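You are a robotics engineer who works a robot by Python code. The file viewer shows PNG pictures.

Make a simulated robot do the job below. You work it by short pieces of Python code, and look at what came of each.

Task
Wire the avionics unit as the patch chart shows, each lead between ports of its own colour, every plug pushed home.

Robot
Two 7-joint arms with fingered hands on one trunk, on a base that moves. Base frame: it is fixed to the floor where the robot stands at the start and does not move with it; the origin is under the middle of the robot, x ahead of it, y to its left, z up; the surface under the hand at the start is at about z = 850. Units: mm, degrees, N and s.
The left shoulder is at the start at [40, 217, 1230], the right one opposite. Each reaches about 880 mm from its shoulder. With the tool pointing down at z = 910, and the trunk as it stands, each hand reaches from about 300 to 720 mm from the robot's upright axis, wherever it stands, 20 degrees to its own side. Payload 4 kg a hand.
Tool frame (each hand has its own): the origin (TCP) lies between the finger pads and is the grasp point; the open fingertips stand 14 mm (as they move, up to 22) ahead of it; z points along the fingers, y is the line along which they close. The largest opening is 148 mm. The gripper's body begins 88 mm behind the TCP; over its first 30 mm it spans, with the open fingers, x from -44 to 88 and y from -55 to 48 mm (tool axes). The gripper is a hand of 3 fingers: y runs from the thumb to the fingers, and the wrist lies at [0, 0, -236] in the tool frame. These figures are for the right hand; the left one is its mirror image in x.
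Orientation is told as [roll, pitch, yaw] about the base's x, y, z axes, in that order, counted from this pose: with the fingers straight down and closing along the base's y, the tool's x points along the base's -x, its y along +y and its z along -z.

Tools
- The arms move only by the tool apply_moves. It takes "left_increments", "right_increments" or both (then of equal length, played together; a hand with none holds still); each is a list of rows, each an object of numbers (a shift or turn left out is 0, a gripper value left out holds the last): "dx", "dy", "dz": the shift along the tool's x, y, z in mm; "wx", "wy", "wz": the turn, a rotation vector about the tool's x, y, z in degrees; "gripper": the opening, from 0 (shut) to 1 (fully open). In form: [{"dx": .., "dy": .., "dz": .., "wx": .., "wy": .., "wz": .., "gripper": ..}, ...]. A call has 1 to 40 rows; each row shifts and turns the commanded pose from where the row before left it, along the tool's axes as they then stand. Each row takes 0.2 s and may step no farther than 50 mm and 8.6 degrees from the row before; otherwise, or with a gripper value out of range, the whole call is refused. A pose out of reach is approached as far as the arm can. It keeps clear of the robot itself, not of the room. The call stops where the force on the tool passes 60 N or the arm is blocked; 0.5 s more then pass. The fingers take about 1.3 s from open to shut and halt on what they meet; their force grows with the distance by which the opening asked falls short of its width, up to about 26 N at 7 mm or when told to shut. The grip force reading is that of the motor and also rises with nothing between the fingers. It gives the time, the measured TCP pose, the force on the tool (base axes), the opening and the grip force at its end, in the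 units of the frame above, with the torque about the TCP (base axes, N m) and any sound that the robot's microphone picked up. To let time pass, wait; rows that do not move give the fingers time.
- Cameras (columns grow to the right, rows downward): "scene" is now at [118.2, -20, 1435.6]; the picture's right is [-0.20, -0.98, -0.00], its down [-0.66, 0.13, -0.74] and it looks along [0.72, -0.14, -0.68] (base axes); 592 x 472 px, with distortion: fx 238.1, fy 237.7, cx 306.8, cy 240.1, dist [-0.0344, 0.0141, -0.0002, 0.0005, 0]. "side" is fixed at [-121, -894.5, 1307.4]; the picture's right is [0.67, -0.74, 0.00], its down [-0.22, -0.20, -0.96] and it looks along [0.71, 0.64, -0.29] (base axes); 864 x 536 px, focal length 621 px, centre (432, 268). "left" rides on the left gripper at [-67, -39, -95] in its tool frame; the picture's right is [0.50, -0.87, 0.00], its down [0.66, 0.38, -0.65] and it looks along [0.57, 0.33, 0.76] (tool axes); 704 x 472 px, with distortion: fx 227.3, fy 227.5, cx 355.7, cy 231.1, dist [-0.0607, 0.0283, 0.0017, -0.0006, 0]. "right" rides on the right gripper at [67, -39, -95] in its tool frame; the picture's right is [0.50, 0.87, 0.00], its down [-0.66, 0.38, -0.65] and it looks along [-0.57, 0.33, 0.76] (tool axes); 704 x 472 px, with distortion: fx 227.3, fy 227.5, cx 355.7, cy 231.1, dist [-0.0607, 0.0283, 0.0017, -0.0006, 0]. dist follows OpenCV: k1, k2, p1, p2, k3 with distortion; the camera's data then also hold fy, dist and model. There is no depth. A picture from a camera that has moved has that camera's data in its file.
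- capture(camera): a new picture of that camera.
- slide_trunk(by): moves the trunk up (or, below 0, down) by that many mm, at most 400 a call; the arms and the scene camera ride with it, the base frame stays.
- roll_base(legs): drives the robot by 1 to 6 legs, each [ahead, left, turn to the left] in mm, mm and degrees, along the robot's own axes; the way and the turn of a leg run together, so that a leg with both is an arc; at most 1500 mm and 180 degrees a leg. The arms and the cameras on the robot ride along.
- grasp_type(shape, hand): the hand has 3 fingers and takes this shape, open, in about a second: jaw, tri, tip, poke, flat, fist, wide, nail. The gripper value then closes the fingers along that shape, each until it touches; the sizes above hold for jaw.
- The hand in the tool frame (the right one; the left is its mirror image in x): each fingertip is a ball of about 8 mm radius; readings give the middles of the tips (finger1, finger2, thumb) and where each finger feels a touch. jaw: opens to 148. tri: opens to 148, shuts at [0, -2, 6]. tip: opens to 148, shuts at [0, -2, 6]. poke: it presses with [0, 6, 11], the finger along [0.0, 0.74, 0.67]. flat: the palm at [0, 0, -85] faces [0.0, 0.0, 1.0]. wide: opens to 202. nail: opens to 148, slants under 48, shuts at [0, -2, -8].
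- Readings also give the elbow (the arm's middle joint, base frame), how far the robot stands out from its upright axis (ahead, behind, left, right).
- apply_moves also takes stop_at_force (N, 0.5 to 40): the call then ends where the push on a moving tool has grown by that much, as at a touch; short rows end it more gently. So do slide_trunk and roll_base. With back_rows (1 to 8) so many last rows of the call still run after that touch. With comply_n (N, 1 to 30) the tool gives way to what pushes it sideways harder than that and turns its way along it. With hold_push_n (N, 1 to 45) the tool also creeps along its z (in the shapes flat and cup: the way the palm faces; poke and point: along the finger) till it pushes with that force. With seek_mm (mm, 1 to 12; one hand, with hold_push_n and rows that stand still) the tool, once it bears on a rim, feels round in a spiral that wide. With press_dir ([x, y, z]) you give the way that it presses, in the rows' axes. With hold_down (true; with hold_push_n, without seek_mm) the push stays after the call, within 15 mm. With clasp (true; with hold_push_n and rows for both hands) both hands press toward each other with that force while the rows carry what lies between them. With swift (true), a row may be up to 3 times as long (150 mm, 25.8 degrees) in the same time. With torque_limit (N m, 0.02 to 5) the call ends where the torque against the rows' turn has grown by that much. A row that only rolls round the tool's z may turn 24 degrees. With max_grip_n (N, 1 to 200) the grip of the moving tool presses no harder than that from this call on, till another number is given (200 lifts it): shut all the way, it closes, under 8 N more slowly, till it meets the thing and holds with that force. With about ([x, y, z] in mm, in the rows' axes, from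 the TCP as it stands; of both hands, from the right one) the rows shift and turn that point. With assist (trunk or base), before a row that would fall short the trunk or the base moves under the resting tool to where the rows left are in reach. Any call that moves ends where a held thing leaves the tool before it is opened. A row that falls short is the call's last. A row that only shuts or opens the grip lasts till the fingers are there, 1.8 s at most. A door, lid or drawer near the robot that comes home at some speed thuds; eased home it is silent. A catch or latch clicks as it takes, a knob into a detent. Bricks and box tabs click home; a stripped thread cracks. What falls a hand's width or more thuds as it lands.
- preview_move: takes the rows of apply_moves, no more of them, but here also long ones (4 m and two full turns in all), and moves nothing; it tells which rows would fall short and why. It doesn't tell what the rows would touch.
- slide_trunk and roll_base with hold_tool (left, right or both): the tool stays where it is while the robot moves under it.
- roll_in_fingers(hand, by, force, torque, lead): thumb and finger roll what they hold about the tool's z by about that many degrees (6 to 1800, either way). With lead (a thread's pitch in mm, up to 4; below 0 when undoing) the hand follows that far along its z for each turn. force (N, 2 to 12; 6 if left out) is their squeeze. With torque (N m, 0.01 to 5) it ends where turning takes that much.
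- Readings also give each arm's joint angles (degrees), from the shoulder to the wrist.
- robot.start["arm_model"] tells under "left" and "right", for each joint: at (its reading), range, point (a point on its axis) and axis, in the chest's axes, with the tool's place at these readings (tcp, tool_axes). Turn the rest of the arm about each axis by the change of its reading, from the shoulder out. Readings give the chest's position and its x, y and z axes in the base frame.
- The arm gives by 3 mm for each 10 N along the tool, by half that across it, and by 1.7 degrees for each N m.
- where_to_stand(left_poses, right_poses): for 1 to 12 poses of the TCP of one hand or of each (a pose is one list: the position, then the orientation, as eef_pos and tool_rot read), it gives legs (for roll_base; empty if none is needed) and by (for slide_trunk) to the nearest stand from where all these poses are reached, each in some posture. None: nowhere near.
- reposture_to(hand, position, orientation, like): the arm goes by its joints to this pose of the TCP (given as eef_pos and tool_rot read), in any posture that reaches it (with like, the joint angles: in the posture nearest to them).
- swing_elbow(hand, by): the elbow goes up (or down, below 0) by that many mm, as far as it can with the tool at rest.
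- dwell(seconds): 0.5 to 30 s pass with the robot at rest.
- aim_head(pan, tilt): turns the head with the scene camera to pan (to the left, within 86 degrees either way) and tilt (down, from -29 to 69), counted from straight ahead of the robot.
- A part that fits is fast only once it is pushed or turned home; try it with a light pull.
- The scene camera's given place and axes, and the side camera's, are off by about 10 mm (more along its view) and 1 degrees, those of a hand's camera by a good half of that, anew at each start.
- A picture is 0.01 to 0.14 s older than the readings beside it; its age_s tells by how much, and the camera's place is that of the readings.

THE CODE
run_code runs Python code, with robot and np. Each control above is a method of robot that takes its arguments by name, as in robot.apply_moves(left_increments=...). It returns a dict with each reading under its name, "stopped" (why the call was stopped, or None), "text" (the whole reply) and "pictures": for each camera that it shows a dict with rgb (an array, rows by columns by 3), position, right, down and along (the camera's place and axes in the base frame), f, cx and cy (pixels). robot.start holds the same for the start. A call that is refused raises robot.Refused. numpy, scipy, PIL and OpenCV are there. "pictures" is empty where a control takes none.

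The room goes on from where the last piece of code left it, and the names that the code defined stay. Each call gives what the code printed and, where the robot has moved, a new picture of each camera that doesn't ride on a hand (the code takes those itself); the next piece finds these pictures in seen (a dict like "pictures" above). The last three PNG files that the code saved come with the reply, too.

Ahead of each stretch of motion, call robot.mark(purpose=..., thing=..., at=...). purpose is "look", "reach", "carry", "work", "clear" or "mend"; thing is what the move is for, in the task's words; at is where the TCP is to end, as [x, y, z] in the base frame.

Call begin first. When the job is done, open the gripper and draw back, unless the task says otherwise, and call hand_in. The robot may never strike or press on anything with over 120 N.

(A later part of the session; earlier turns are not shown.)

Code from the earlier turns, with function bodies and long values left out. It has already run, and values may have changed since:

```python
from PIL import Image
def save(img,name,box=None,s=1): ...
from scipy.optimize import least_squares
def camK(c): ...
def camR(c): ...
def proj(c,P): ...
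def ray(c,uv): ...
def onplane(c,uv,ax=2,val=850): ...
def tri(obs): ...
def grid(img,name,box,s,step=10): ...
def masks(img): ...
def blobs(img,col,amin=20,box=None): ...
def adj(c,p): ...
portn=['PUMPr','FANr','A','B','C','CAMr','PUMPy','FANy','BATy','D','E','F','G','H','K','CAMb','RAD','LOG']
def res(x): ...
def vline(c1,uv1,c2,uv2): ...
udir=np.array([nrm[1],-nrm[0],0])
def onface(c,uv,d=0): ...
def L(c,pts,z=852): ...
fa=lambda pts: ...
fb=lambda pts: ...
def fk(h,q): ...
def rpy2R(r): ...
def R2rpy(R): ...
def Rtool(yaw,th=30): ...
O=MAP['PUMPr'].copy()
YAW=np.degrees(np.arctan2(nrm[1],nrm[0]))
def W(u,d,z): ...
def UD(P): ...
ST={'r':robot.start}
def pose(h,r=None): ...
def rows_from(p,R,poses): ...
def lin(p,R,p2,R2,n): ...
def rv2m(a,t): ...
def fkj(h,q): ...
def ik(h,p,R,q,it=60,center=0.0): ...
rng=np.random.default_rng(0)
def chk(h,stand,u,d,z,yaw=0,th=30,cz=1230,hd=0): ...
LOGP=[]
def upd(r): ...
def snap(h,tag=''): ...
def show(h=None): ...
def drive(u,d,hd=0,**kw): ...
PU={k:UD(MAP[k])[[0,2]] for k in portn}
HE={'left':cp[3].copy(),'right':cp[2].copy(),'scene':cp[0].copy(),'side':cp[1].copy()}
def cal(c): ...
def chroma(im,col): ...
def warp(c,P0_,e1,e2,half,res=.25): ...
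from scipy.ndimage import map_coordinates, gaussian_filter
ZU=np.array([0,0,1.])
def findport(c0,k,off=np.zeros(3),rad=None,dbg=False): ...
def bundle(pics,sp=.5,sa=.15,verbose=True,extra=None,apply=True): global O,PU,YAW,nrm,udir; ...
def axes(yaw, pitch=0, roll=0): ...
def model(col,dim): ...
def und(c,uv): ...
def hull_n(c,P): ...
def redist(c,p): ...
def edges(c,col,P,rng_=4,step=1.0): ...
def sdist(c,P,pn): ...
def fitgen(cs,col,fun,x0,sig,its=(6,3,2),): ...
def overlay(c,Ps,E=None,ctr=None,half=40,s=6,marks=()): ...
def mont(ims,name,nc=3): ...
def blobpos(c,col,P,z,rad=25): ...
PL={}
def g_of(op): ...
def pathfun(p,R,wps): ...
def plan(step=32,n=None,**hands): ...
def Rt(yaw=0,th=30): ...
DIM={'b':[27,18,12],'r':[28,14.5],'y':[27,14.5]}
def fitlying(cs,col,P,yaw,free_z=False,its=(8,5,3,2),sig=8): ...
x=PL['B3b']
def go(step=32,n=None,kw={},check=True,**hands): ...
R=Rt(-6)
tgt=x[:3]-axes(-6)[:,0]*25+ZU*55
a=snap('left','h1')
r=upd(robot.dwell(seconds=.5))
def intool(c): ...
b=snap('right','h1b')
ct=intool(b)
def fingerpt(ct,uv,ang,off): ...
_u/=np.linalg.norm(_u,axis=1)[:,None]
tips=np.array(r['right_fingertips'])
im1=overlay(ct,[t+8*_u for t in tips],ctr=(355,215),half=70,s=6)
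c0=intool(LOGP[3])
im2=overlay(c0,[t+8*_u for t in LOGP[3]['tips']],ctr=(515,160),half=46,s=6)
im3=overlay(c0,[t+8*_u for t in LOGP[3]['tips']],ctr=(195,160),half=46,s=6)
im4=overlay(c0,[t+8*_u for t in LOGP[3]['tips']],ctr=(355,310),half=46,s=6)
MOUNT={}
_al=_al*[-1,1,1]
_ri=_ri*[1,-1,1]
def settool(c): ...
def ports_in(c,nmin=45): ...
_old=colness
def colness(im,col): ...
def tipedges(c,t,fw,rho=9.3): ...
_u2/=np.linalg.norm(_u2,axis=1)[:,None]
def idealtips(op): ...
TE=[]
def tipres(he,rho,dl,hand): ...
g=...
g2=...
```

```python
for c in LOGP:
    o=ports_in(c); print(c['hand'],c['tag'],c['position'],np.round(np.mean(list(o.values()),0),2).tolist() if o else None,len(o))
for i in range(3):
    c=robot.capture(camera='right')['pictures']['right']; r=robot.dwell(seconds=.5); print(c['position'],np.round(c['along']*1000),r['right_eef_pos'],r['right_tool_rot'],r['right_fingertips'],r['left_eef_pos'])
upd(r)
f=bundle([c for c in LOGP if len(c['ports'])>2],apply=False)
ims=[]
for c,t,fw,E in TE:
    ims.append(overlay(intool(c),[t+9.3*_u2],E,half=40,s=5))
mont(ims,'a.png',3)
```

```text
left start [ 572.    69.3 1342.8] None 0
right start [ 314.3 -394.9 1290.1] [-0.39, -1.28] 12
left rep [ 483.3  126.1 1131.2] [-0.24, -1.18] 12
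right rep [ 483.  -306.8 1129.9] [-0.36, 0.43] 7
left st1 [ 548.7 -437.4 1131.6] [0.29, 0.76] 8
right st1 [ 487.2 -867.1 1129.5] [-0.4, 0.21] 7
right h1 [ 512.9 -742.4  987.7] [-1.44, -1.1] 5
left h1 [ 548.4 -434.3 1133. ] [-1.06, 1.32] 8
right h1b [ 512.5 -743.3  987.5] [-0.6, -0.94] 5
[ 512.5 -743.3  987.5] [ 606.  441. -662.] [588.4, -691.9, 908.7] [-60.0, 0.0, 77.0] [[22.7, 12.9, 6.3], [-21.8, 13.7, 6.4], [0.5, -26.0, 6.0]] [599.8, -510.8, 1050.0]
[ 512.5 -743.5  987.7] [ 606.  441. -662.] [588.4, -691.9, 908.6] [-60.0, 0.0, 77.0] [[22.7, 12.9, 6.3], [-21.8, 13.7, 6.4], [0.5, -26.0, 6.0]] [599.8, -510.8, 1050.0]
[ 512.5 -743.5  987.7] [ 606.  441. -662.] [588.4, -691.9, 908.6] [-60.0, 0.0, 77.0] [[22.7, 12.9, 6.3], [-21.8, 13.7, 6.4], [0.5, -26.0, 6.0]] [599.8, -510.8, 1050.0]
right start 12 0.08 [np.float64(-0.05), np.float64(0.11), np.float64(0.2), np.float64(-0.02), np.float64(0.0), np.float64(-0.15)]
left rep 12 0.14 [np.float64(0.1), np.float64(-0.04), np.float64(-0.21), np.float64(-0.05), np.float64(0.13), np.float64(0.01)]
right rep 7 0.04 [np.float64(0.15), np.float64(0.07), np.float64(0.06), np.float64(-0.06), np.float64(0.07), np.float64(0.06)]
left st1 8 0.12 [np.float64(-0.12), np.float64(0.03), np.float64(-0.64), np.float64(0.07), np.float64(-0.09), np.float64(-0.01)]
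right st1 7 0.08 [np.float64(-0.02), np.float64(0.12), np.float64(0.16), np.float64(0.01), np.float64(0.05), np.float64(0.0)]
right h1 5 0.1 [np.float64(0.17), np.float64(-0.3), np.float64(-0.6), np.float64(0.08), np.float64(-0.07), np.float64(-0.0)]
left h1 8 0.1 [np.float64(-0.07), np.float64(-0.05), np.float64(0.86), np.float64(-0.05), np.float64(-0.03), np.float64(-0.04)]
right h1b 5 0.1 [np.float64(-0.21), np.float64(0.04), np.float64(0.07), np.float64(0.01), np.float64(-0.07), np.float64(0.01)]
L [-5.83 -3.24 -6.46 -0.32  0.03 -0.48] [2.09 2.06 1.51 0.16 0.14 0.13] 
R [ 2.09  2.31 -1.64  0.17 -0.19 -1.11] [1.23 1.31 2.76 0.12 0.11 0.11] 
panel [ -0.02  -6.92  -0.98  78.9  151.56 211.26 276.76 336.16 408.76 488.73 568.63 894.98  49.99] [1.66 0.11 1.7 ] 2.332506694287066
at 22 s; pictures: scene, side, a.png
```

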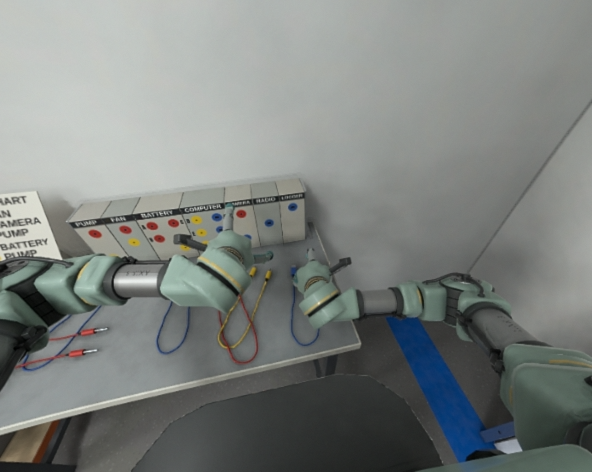

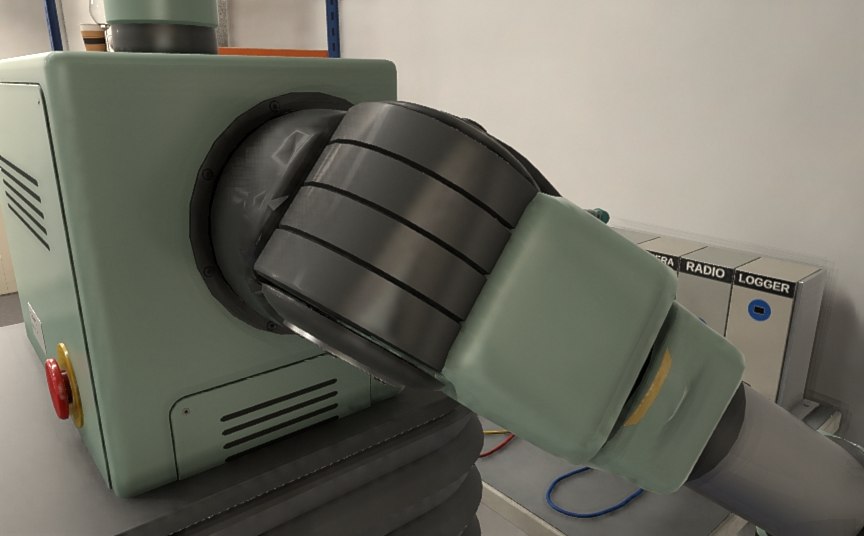

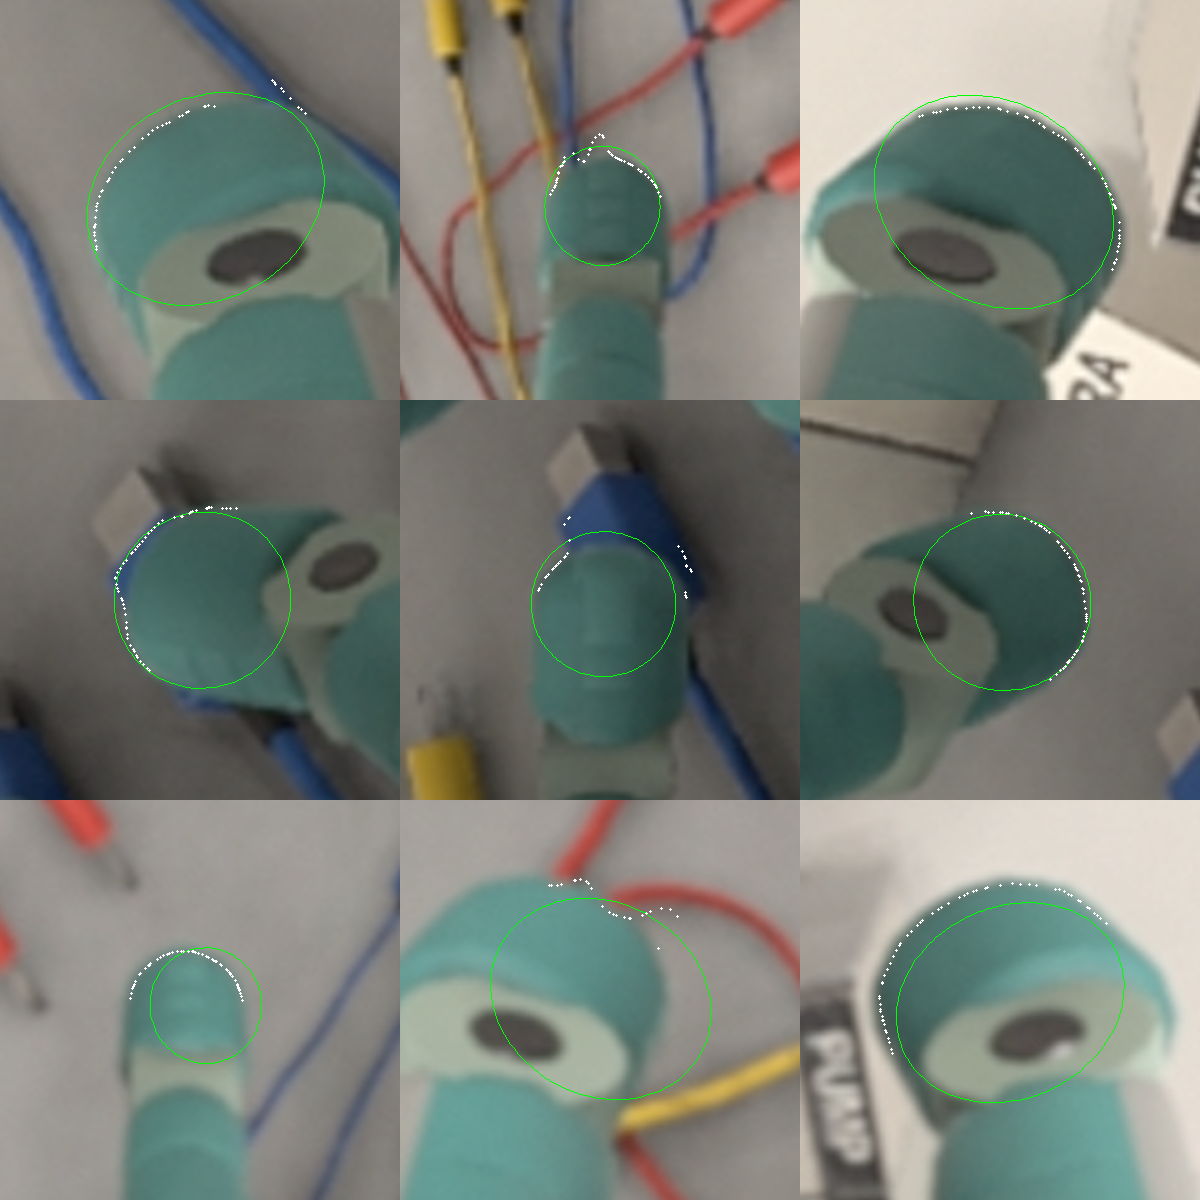

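```python
def colness(im,col):
    if col=='t':
        f=im.astype(np.float32); return np.minimum(f[...,1]-f[...,0],(f[...,1]-f[...,2])*3+25)/((f.sum(2))/3+25)*200
    return _old(im,col)
def tipobs(c,op):
    out=[]
    for t in idealtips(op):
        rad=np.r_[t[:2]/np.linalg.norm(t[:2]),0]; fw=np.array([0,0,1.])+rad*(.2 if op>100 else -.5); fw/=np.linalg.norm(fw)
        E=tipedges(c,t,fw)
        if len(E)>15: out.append((c,t,fw,E[::max(1,len(E)//16)]))
    return out
HE['left'][:3]=g2.x
TE=tipobs(LOGP[3],147.8)+tipobs(b,36.2)+tipobs(LOGP[2],147.8)+tipobs(LOGP[4],147.8)+tipobs(LOGP[5],147.8)+tipobs(LOGP[0],147.8)+tipobs(LOGP[1],147.8)
g=least_squares(lambda x:np.r_[tipres(np.r_[x[:3],HE['right'][3:]],x[6],x[7],'right')/.3,tipres(np.r_[x[3:6],HE['left'][3:]],x[6],x[7],'left')/.3,x[7]/.5],np.r_[HE['right'][:3],HE['left'][:3],9.3,0],loss='soft_l1'); print(np.round(g.x,2).tolist(),np.median(np.abs(g.fun))*.3)
RHO,DL=g.x[6:]
extra=lambda he:np.r_[tipres(he['right'],RHO,DL,'right'),tipres(he['left'],RHO,DL,'left')]/2.5
f=bundle([c for c in LOGP if len(c['ports'])>2],sp=.8,sa=.1,extra=extra); print(O,YAW)
```

```text
[1.56, 2.42, -2.43, -1.41, -0.77, -5.1, 9.61, -2.51] 0.15144265925652878
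right start 12 0.1 [np.float64(-0.7), np.float64(0.62), np.float64(0.5), np.float64(-0.06), np.float64(-0.04), np.float64(-0.1)]
left rep 12 0.17 [np.float64(0.02), np.float64(0.05), np.float64(-0.61), np.float64(-0.08), np.float64(0.06), np.float64(0.01)]
right rep 7 0.08 [np.float64(0.86), np.float64(-0.54), np.float64(-0.42), np.float64(0.05), np.float64(0.08), np.float64(0.06)]
left st1 8 0.09 [np.float64(-1.63), np.float64(-0.55), np.float64(-1.43), np.float64(0.06), np.float64(-0.11), np.float64(-0.0)]
right st1 7 0.09 [np.float64(0.13), np.float64(0.14), np.float64(0.14), np.float64(-0.0), np.float64(0.05), np.float64(-0.02)]
right h1 5 0.11 [np.float64(0.01), np.float64(-0.83), np.float64(-1.43), np.float64(0.05), np.float64(-0.04), np.float64(0.0)]
left h1 8 0.09 [np.float64(-1.55), np.float64(-0.42), np.float64(0.4), np.float64(0.01), np.float64(-0.06), np.float64(-0.04)]
right h1b 5 0.11 [np.float64(-0.35), np.float64(-0.38), np.float64(-0.55), np.float64(0.01), np.float64(-0.06), np.float64(0.01)]
L [-1.54 -0.85 -5.7  -0.34 -0.04 -0.52] [0.46 0.42 0.5  0.12 0.11 0.1 ] 
R [ 1.71  2.68 -3.08  0.27 -0.24 -1.07] [0.36 0.34 0.5  0.09 0.09 0.09] 
panel [ -0.78  -6.99   2.39  81.97 154.38 213.94 279.27 338.58 410.94 490.59 570.21 897.23  49.87] [0.82 0.09 0.73] 0.6324737399106165
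[ 834.3 -133.7    0. ] -6.985981554025043
at 22 s; pictures: none, as the robot has not moved
```

```python
EST={}
def upd(r):
    ST['r']=r; EST.clear()
    if r.get('stopped'): print('STOPPED:',r['stopped'])
    return r
def rpose(h): r=ST['r']; return np.array(r[h+'_eef_pos'],float), rpy2R(r[h+'_tool_rot'])
def pose(h,r=None): return EST[h] if h in EST else rpose(h)
def camtool(h):
    mp,mR=MOUNT[h]; cc=adj(dict(position=mp,right=mR[:,0],down=mR[:,1],along=mR[:,2]),HE[h]); return cc['position'],camR(cc)
def look(h,tag='',pr_=False):
    c=snap(h,tag); settool(c); ports_in(c,40); c2=cal(c); ks=list(c['ports'])
    cpos,cR=camtool(h); p,R=rpose(h); pr2=p+R@cpos
    def res(x):
        cc=adj(c2,x); r_=[x[:3]/.9,x[3:]/.1,(cc['position']-pr2)/.9]
        if ks: r_.append((proj(cc,[W(PU[k][0],0,PU[k][1]) for k in ks])-[c['ports'][k]['uv'] for k in ks]).ravel()/.2)
        return np.concatenate(r_)
    f=least_squares(res,np.zeros(6),loss='soft_l1',f_scale=2); c2=adj(c2,f.x)
    R2=camR(c2)@cR.T; p2=c2['position']-R2@cpos; EST[h]=(p2,R2); c2['tp'],c2['tR']=p2,R2
    if pr_: print(h,'ports',ks,'vis-read',UD(p2)-UD(p),'maxres',np.abs(f.fun[9:]).max()*.2 if ks else None)
    return c2
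def zrow(n=1): return [dict(dx=0.)]*n
C={(c['hand'][0]+c['tag']):cal(c) for c in LOGP}
for c in C.values():
    for k in 'ryb': c.pop('cn'+k,None)
cr=look('right','h1c',True)
ims=[]
for k,vs in(('B3a',['lst1','rst1','lh1']),('B3b',['lst1','rst1'])):
    cs=[C[v] for v in vs]; fun=lambda x:x[:3]+model('b',x[4:])@axes(x[3]).T
    x,E,f=fitgen(cs,'b',fun,np.r_[PL[k][:3],-5,26,16,10],[8,8,4,5,3,3,3],its=(6,3,2)); PL[k]=x; print(k,UD(x[:3]),x[3:])
x=PL['B3b']; R=Rt(-5)
G0=np.array([x[0],x[1],848+9.])-axes(-5)[:,0]*6
tgt=G0-R@np.array([0,12,6+32])
robot.mark(purpose='reach',thing='blue lead plug',at=list(G0))
r=go(right=dict(wp=[(tgt,R)]),step=20)
cr=look('right','h2',True); show('right'); print(r['right_fingertips'])
save(cr['rgb'],'a.png',(230,80,480,300),5)
```

```text
right ports ['C', 'CAMr', 'D', 'G', 'RAD', 'LOG'] vis-read [ 0.8 -0.6 -1.2] maxres 0.12062119451474018
B3a [540.4 142.6 856.7] [-8.8 25.6 15.2 10.8]
B3b [591.2 151.8 857.2] [-9.8 26.1 16.   9.9]
right ports ['FANr', 'A', 'C', 'CAMr', 'D', 'RAD', 'LOG'] vis-read [ 1.1 -0.1 -0.4] maxres 0.13496780825968813
right udz [590.3 185.3 886.8] rot [ 0.  -0.1 -4.8] F [-0.1, 0.4, -0.2] open 36.3 gf 0.1 q [  50.   32.  -86.  118.   26. -108.  -57.] elb [ 846.  450. 1025.]
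[[22.7, 12.9, 6.3], [-21.8, 13.7, 6.4], [0.5, -26.0, 6.0]]
at 23 s; pictures: scene, side, a.png
```

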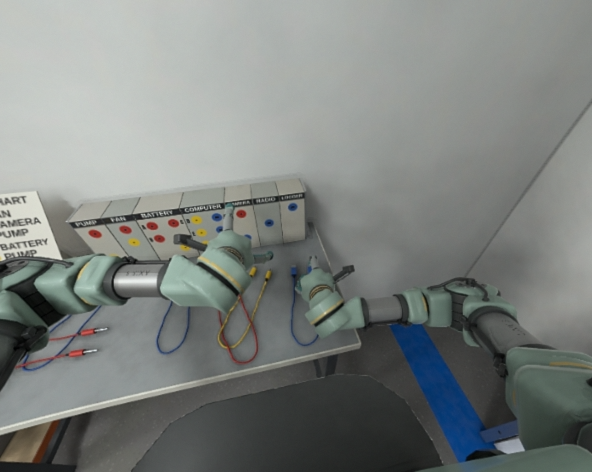

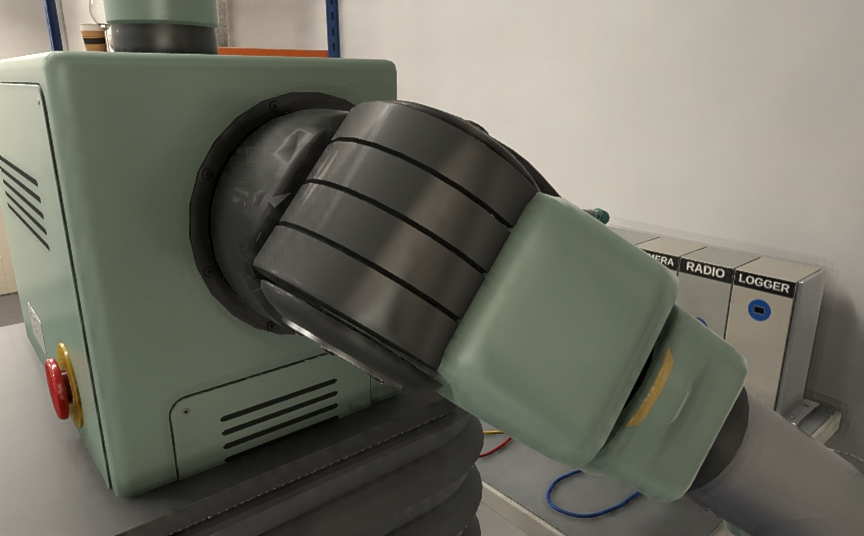

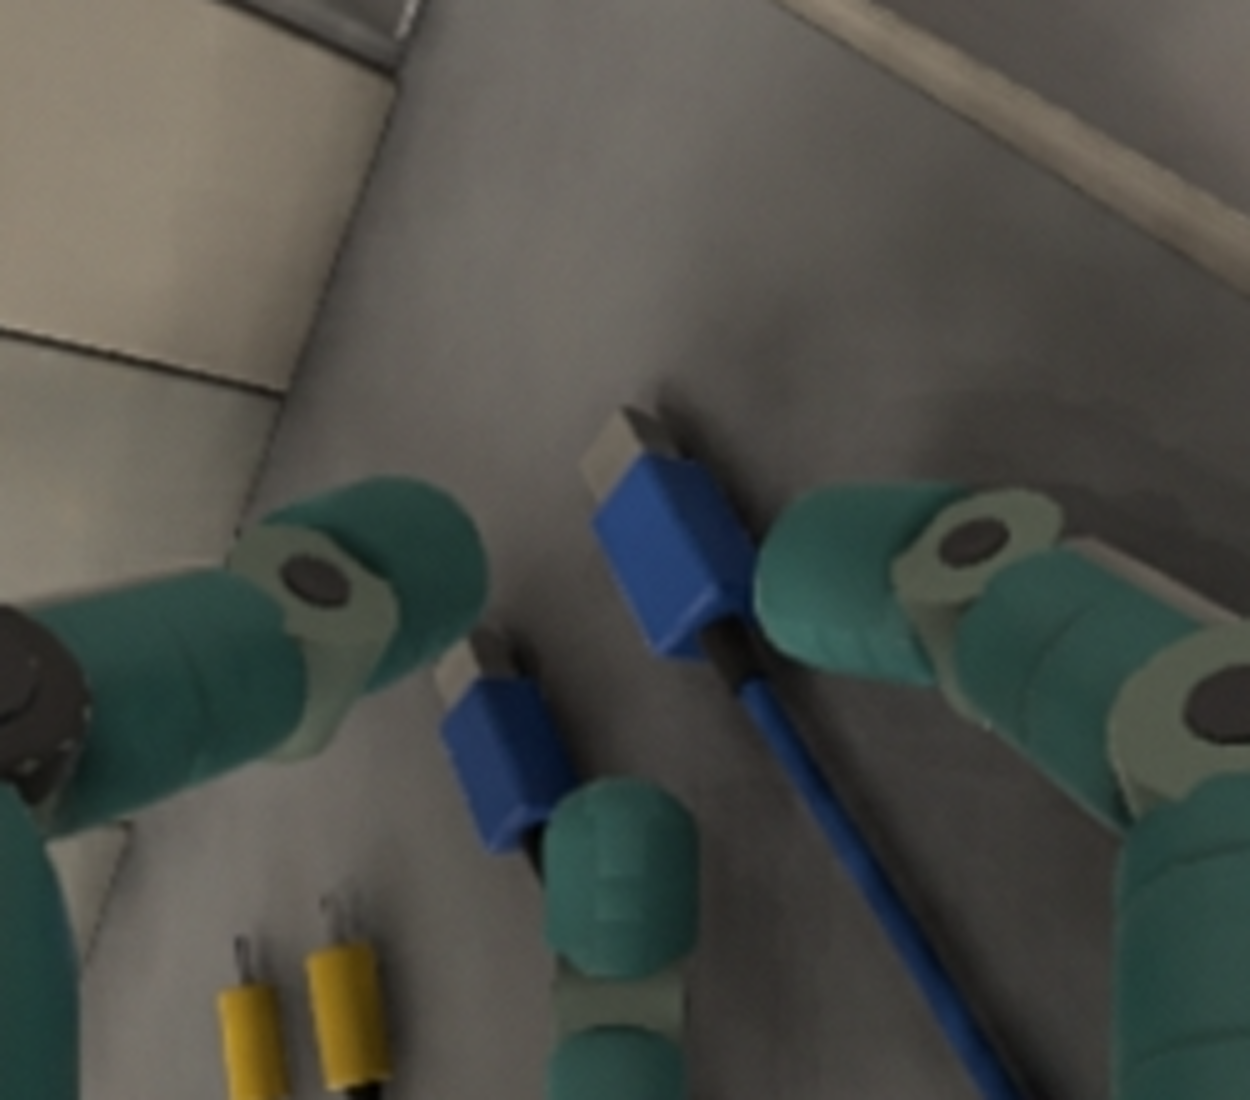

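```python
ims=[]
for k,cs in(('B3a',[C['lst1'],C['rst1'],cr]),('B3b',[C['lst1'],C['rst1'],cr])):
    fun=lambda x:x[:3]+model('b',x[4:])@axes(x[3]).T
    x,E,f=fitgen(cs,'b',fun,PL[k],[8,8,4,10,3,3,3],its=(6,3,2)); PL[k]=x; print(k,UD(x[:3]),x[3:],np.abs(f.fun).mean()*.4)
    pin=lambda x:x[:3]+(model('b',[12,12,7])+[x[4]/2+6,0,0])@axes(x[3]).T
    ims+=[overlay(c,[fun(x),pin(x)],e,half=40,s=6) for c,e in zip(cs,E)]
mont(ims,'a.png',3)
fx=lambda X,Y:(230+X/5-.4,80+Y/5-.4)
print('panel foot',UD(onface(cr,[fx(398,76)])[0]),UD(onface(cr,[fx(288,393)])[0]))
im,g_,_=warp(C['rh1b'],W(PU['LOG'][0],0,PU['LOG'][1]),udir,-ZU,18,.05); Image.fromarray(im).save('b.png')
```

```text
B3a [540.7 143.2 856.2] [-9.3 24.9 15.1 11.4] 0.3782158707700993
B3b [591.5 151.8 856.9] [-9.8 25.7 16.8  8.9] 0.4735882343380034
panel foot [608.6   4.4 852.3] [531.1   4.4 850.7]
at 23 s; pictures: a.png, b.png
```

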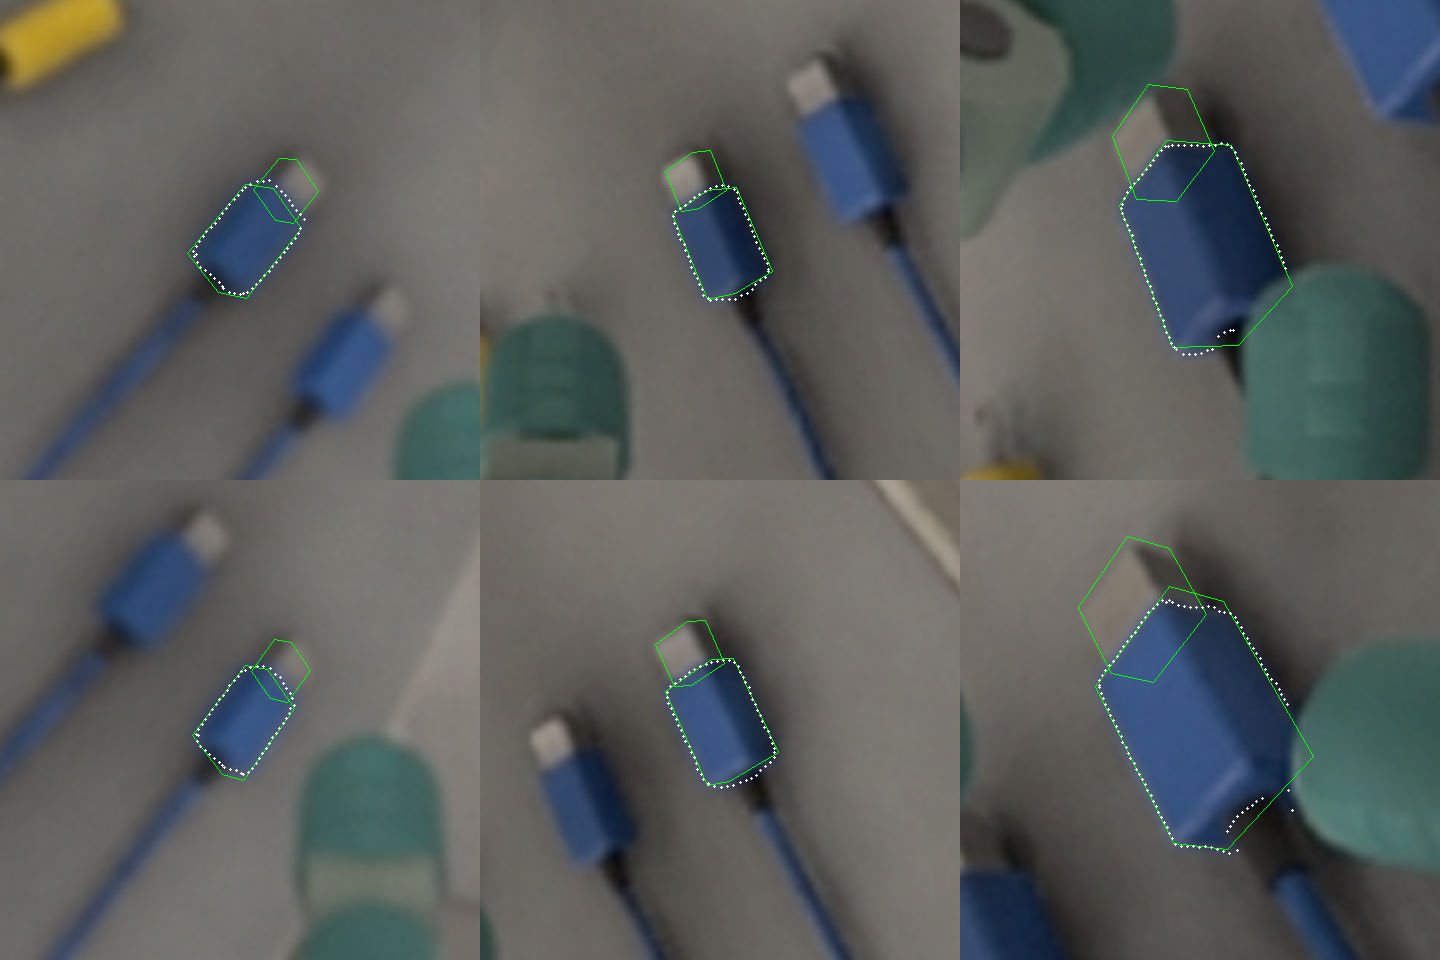

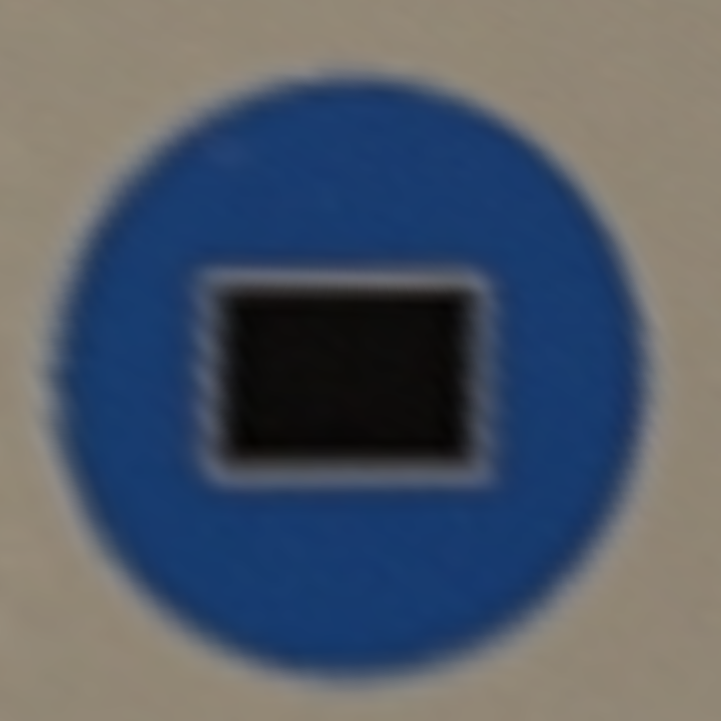

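```python
top=onplane(cr,[fx(593,524),fx(645,452),fx(718,588),fx(657,655)],2,861.7); tU=np.array([UD(p) for p in top]); print(tU, np.linalg.norm(np.diff(np.vstack([top,top[:1]]),axis=0),axis=1))
ax_=(top[0]+top[1]-top[2]-top[3]); yw=np.degrees(np.arctan2(ax_[1],ax_[0]))-YAW; print('yaw',yw,UD(top.mean(0)))
pt=onplane(cr,[fx(581,463),fx(620,408)],2,859.7); print([UD(p) for p in pt],np.linalg.norm(pt[0]-pt[1]),(pt.mean(0)-top.mean(0))@axes(yw))
ZT=850.; DIM['b']=[25.3,15.8,11.2]
x=PL['B3b']; yw=-9.5; R=Rt(yw); a=axes(yw)[:,0]
G=np.array([x[0],x[1],ZT+9.])-a*6.5
tgt=G-R@np.array([0,10,6.]); tgt[2]=877.
print(UD(tgt))
r=go(right=dict(wp=[(tgt,R)]),step=14,check=False)
r=upd(robot.apply_moves(right_increments=rows_from(tgt,R,lin(tgt,R,tgt-ZU*8,R,8)),stop_at_force=2.5))
print(r['text'])
cr=look('right','h3',True); show('right')
save(cr['rgb'],'a.png',(230,100,480,320),5)
```

```text
[[586.  138.8 861.7]
 [600.2 140.9 861.7]
 [595.6 166.4 861.7]
 [581.5 163.7 861.7]] [14.3 25.8 14.3 25.3]
yaw -10.198120881882259 [590.8 152.4 861.7]
[array([589.6, 127.3, 859.7]), array([600.7, 129.2, 859.7])] 11.23632014856659 [24.6 -0.  -2. ]
[590.4 158.4 877. ]
STOPPED: stopped in row 8 (right hand): the force on the tool changed by as much as was asked; the commanded pose now lies on the row's line, as far along as the tool got
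t: 26.9
left_eef_pos: [599.8, -510.8, 1050.0]
left_tool_rot: [-59.9, -0.2, 81.9]
left_wrist_force: [-0.4, 0.1, 0.4]
left_moment: [-0.02, 0.01, -0.01]
left_opening: 147.7
left_finger_force: 0.0
left_shape: jaw
left_fingertips: [[-70.9, 41.3, 6.1], [71.0, 40.5, 6.4], [0.7, -81.5, 5.9]]
left_joint angles: [76.9, 23.9, -88.5, 129.1, 66.7, -132.6, -38.1]
left_elbow: [474.7, -212.4, 1151.8]
right_eef_pos: [607.1, -698.8, 873.2]
right_tool_rot: [-59.9, -0.1, 73.5]
right_wrist_force: [0.1, 0.2, 1.6]
right_moment: [-0.01, 0.01, -0.03]
right_opening: 37.6
right_finger_force: 0.1
right_shape: jaw
right_fingertips: [[22.2, 12.3, 5.4], [-22.7, 12.7, 4.9], [0.5, -26.0, 6.0]]
right_touch: [[25.4, 20.4, 9.7], [-25.2, 18.9, 11.0], -]
right_joint angles: [50.5, 28.5, -85.1, 109.6, 26.3, -106.5, -55.0]
right_elbow: [299.9, -895.3, 1019.8]
right joints allow a turn about the tool's z of: [170.0, -170.0]
trunk travel left (down, up): [-403.0, 103.0]
robot x, y, heading: [52.6, -489.9, -8.0]
stands out: [607.0, 276.0, 397.0, 426.0]
chest position: [57.1, -494.6, 1232.5]
chest axes: [[0.9902, -0.1395, -0.0043], [0.1395, 0.9902, 0.0002], [0.0043, -0.0008, 1.0]]
head pan, tilt: [-11.3, 42.4]
stopped in row 8 (right hand): the force on the tool changed by as much as was asked; the commanded pose now lies on the row's line, as far along as the tool got
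right ports ['FANr', 'A', 'C', 'CAMr', 'D', 'RAD', 'LOG'] vis-read [ 0.9  0.6 -1.8] maxres 0.14010034771553137
right udz [589.5 157.4 871.4] rot [ 0.1 -0.1 -9.5] F [0.1, 0.2, 1.6] open 37.6 gf 0.1 q [  50.   28.  -85.  110.   26. -106.  -55.] elb [ 821.  438. 1020.]
at 27 s; pictures: scene, side, a.png
```

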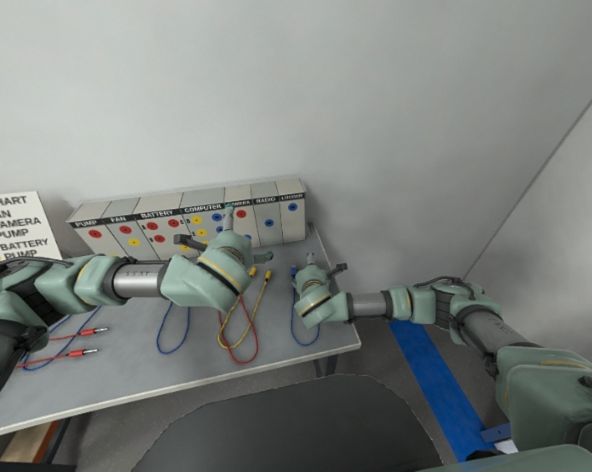

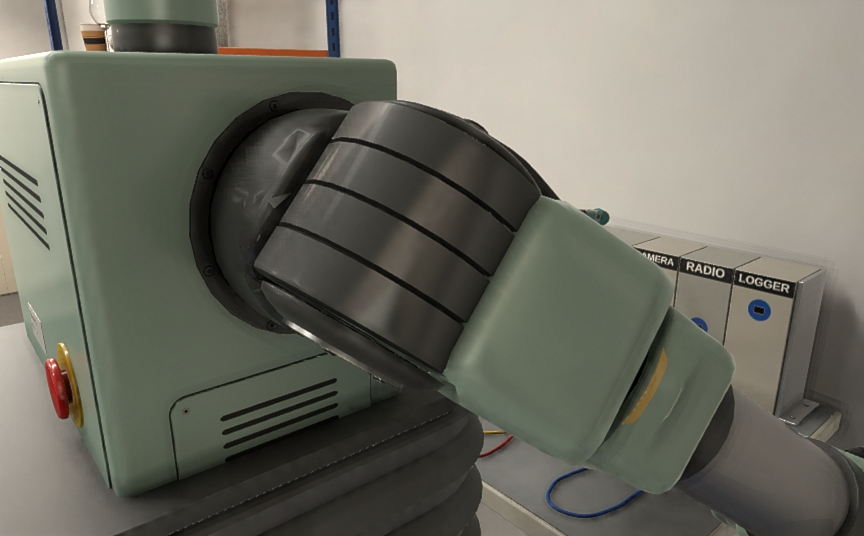

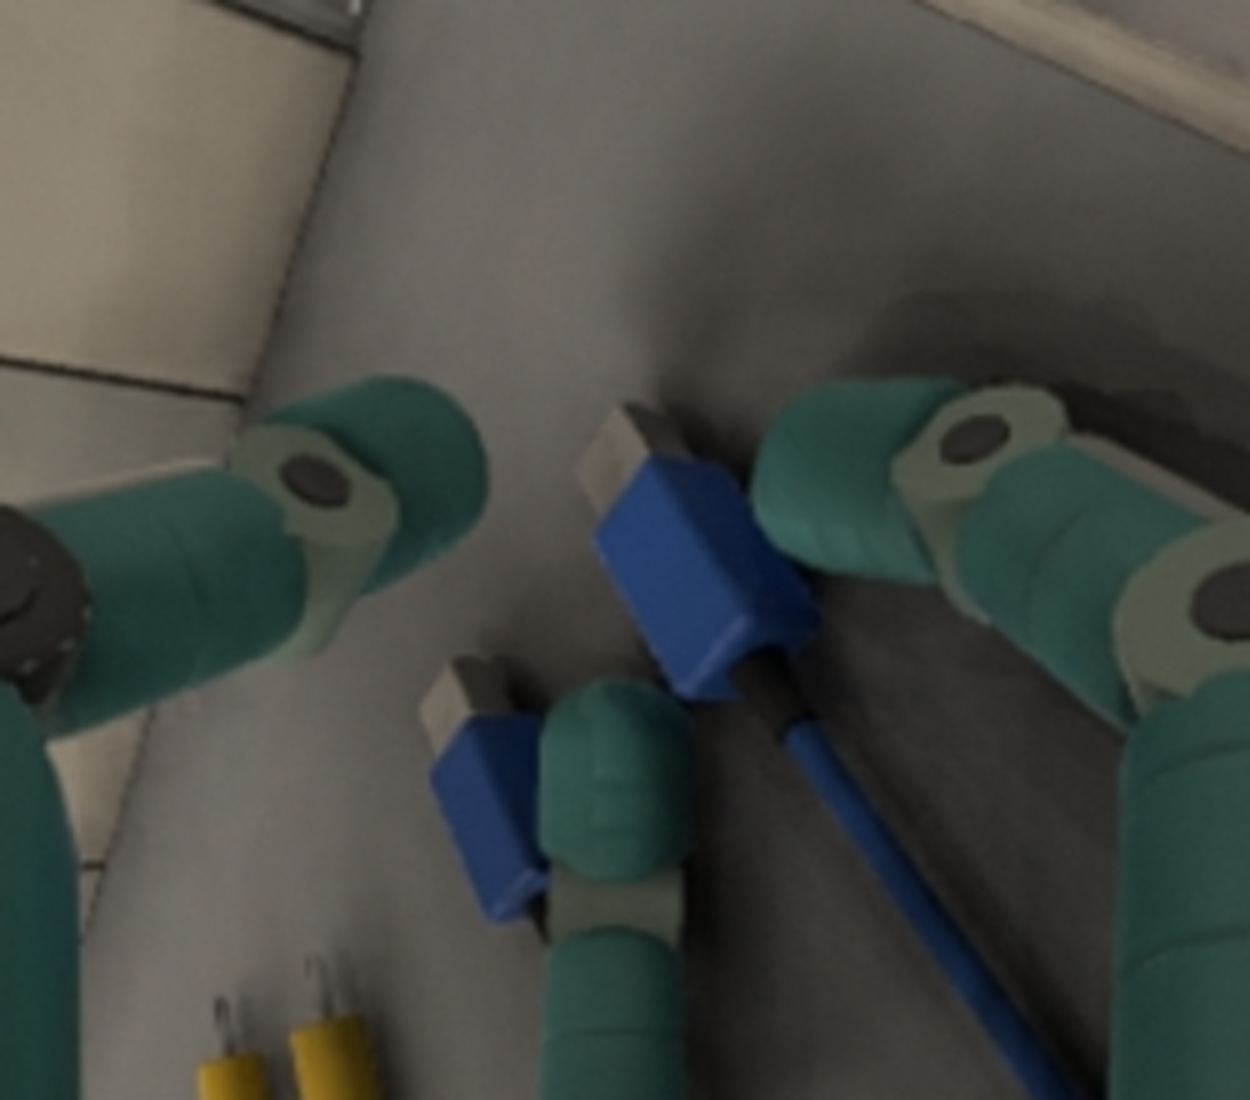

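```python
def wrows(h,ds,gs=None):
    R=pose(h)[1]; rows=[]
    for i,d in enumerate(ds):
        v=R.T@np.array(d,float); row=dict(dx=float(v[0]),dy=float(v[1]),dz=float(v[2]))
        if gs and gs[i] is not None: row['gripper']=gs[i]
        rows.append(row)
    return rows
def hand(h):
    r=ST['r']; print('tips',r[h+'_fingertips'],'touch',r.get(h+'_touch'),'open',r[h+'_opening'],'gf',r[h+'_finger_force'],'F',r[h+'_wrist_force'],'M',r[h+'_moment'],[ (k,v) for k,v in r.items() if 'sound' in k or 'mic' in k or 'hear' in k])
r=upd(robot.apply_moves(right_increments=wrows('right',[-ZU*1.3,-ZU*1.2,0*ZU,0*ZU],[0,None,None,None]),max_grip_n=7))
hand('right'); print(r['t'])
cr=look('right','g1',True); show('right')
save(cr['rgb'],'a.png',(230,100,480,320),5)
```

```text
tips [[14.8, 7.8, 5.8], [-14.8, 8.3, 5.8], [0.6, -6.4, 6.7]] touch [[8.0, 7.5, 6.3], [-7.8, 8.3, 5.8], None] open 8.5 gf 3.5 F [-0.5, 0.0, -0.1] M [0.0, -0.01, -0.03] []
28.3
right ports ['FANr', 'A', 'C', 'CAMr', 'D', 'E', 'H', 'CAMb', 'RAD', 'LOG'] vis-read [ 0.8  0.1 -0.9] maxres 0.33241308466793384
right udz [589.6 157.7 869.3] rot [ 0.1 -0.1 -9.5] F [-0.5, 0.0, -0.1] open 8.5 gf 3.5 q [  50.   28.  -85.  109.   26. -106.  -55.] elb [ 822.  438. 1021.]
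at 28 s; pictures: scene, side, a.png
```

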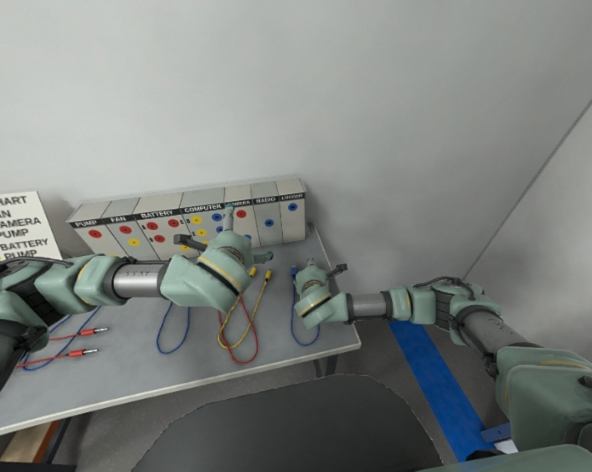

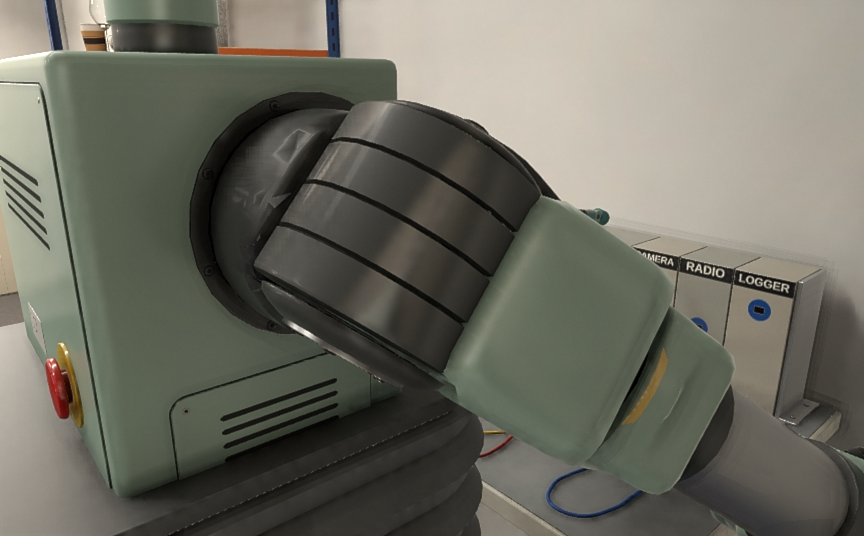

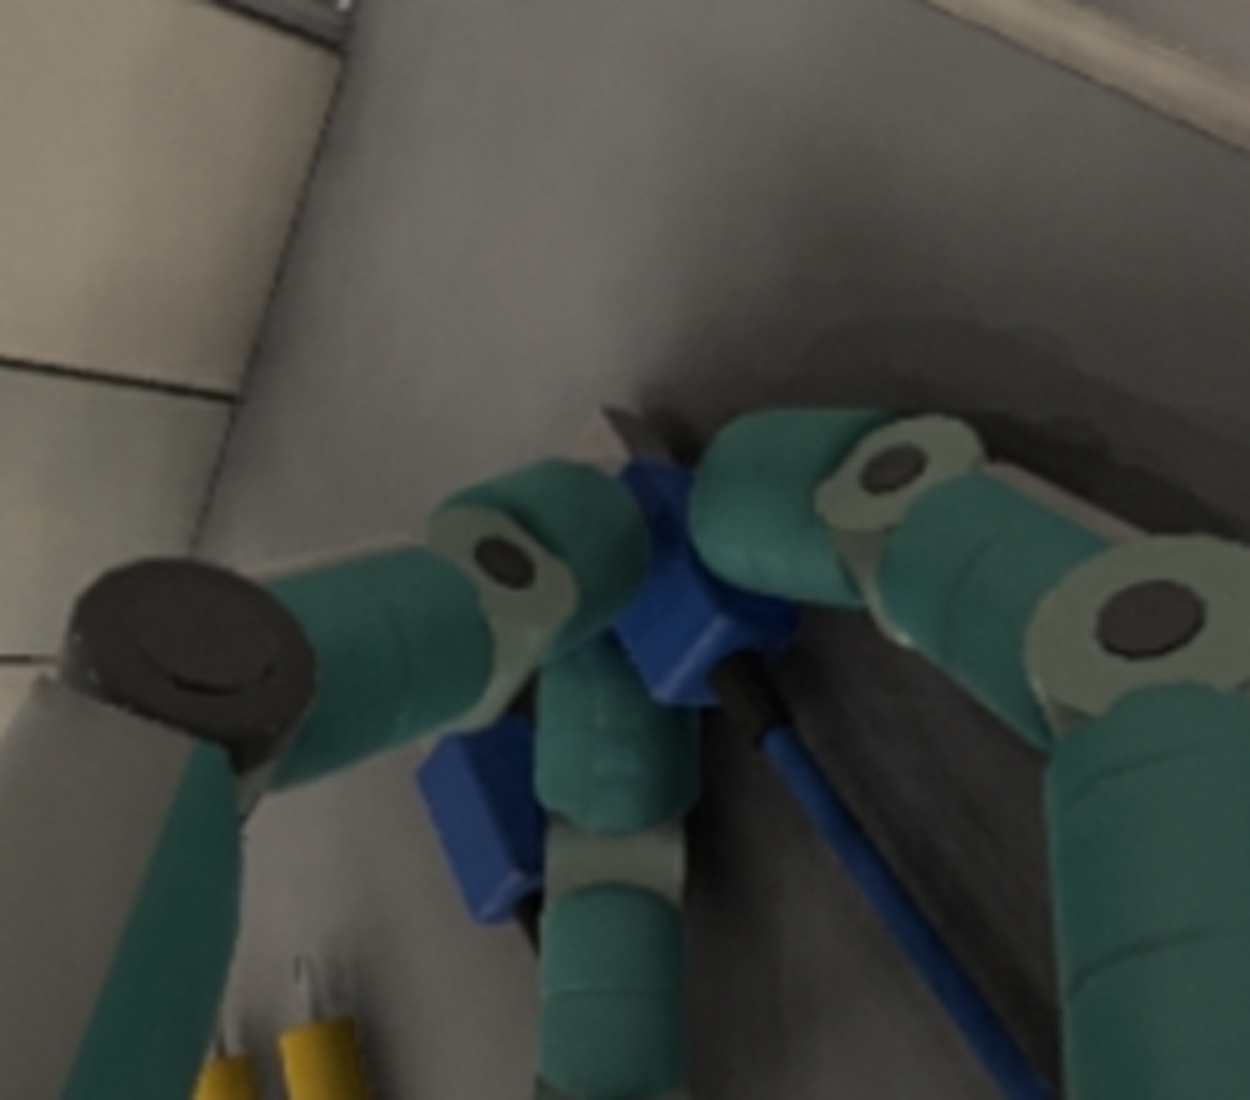

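```python
r=upd(robot.apply_moves(right_increments=wrows('right',[0*ZU,0*ZU],[g_of(8),None]),max_grip_n=200))
hand('right'); print(r['t'])
cr=look('right','g2',True); show('right')
save(cr['rgb'],'a.png',(290,150,430,270),7)
```

```text
tips [[14.0, 5.5, 6.5], [-14.8, 7.3, 6.9], [0.0, -13.0, 6.2]] touch [[7.5, 6.0, 6.9], [-8.3, 5.6, 6.6], None] open 7.7 gf 0.0 F [0.0, 0.0, 0.1] M [0.0, -0.03, 0.03] []
29.4
right ports ['FANr', 'A', 'C', 'CAMr', 'D', 'E', 'H', 'RAD', 'LOG'] vis-read [ 0.7 -0.1 -1. ] maxres 0.13855093714255418
right udz [589.7 157.5 869.4] rot [ 0.1 -0.1 -9.5] F [0.0, 0.0, 0.1] open 7.7 gf 0.0 q [  50.   28.  -85.  109.   26. -106.  -55.] elb [ 822.  438. 1021.]
at 30 s; pictures: scene, side, a.png
```

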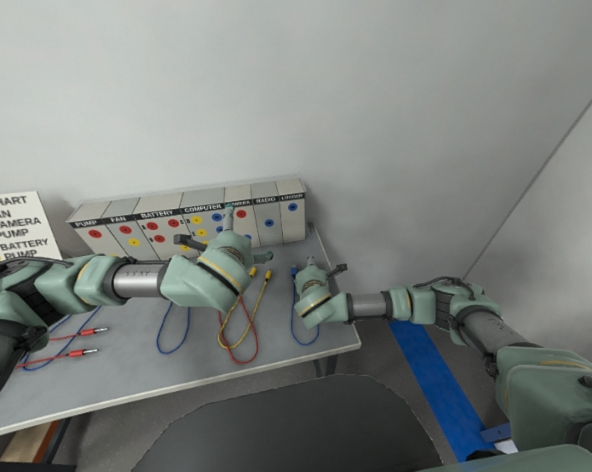

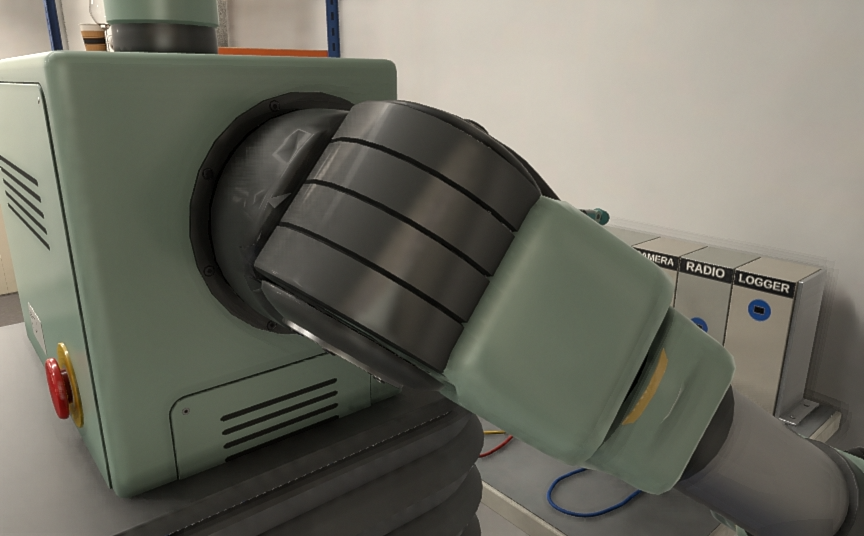

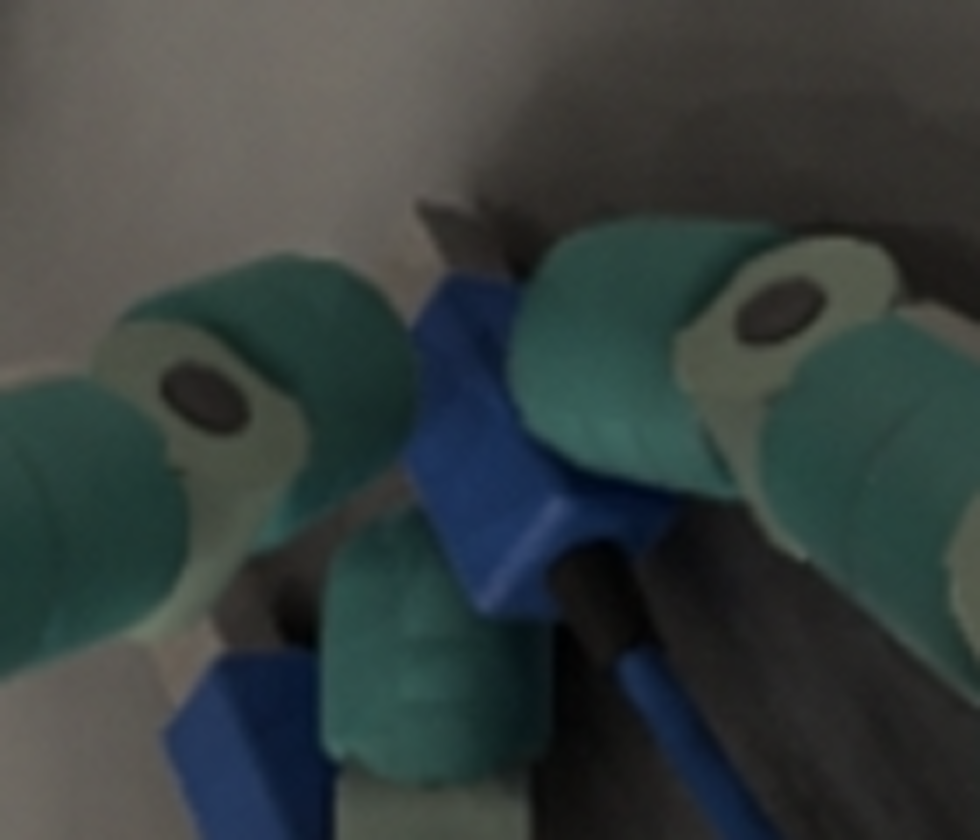

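```python
r=upd(robot.apply_moves(right_increments=wrows('right',[0*ZU]*4,[0,None,None,None]),max_grip_n=16))
hand('right'); print(r['t'])
cr=look('right','g3',True); show('right')
cl=look('left','g3')
mont([overlay(cr,[],ctr=(360,210),half=65,s=6),overlay(cl,[],ctr=proj(cl,pose('right')[0])[0],half=39,s=10)],'a.png')
```

```text
tips [[12.6, 3.6, 6.3], [-13.1, 3.7, 6.7], [0.1, -3.7, 3.3]] touch [[7.7, 4.2, 4.8], [-7.6, 4.2, 7.0], [0.0, 0.9, 5.8]] open 4.2 gf 15.3 F [0.5, 0.3, 0.5] M [0.04, 0.02, 0.0] []
30.9
right ports ['FANr', 'A', 'C', 'CAMr', 'D', 'E', 'H', 'CAMb', 'LOG'] vis-read [ 0.7  0.1 -1. ] maxres 0.35481264266152834
right udz [589.7 157.7 869.4] rot [ 0.1 -0.1 -9.5] F [0.5, 0.3, 0.5] open 4.2 gf 15.3 q [  50.   28.  -85.  109.   26. -106.  -55.] elb [ 822.  438. 1021.]
at 31 s; pictures: scene, side, a.png
```

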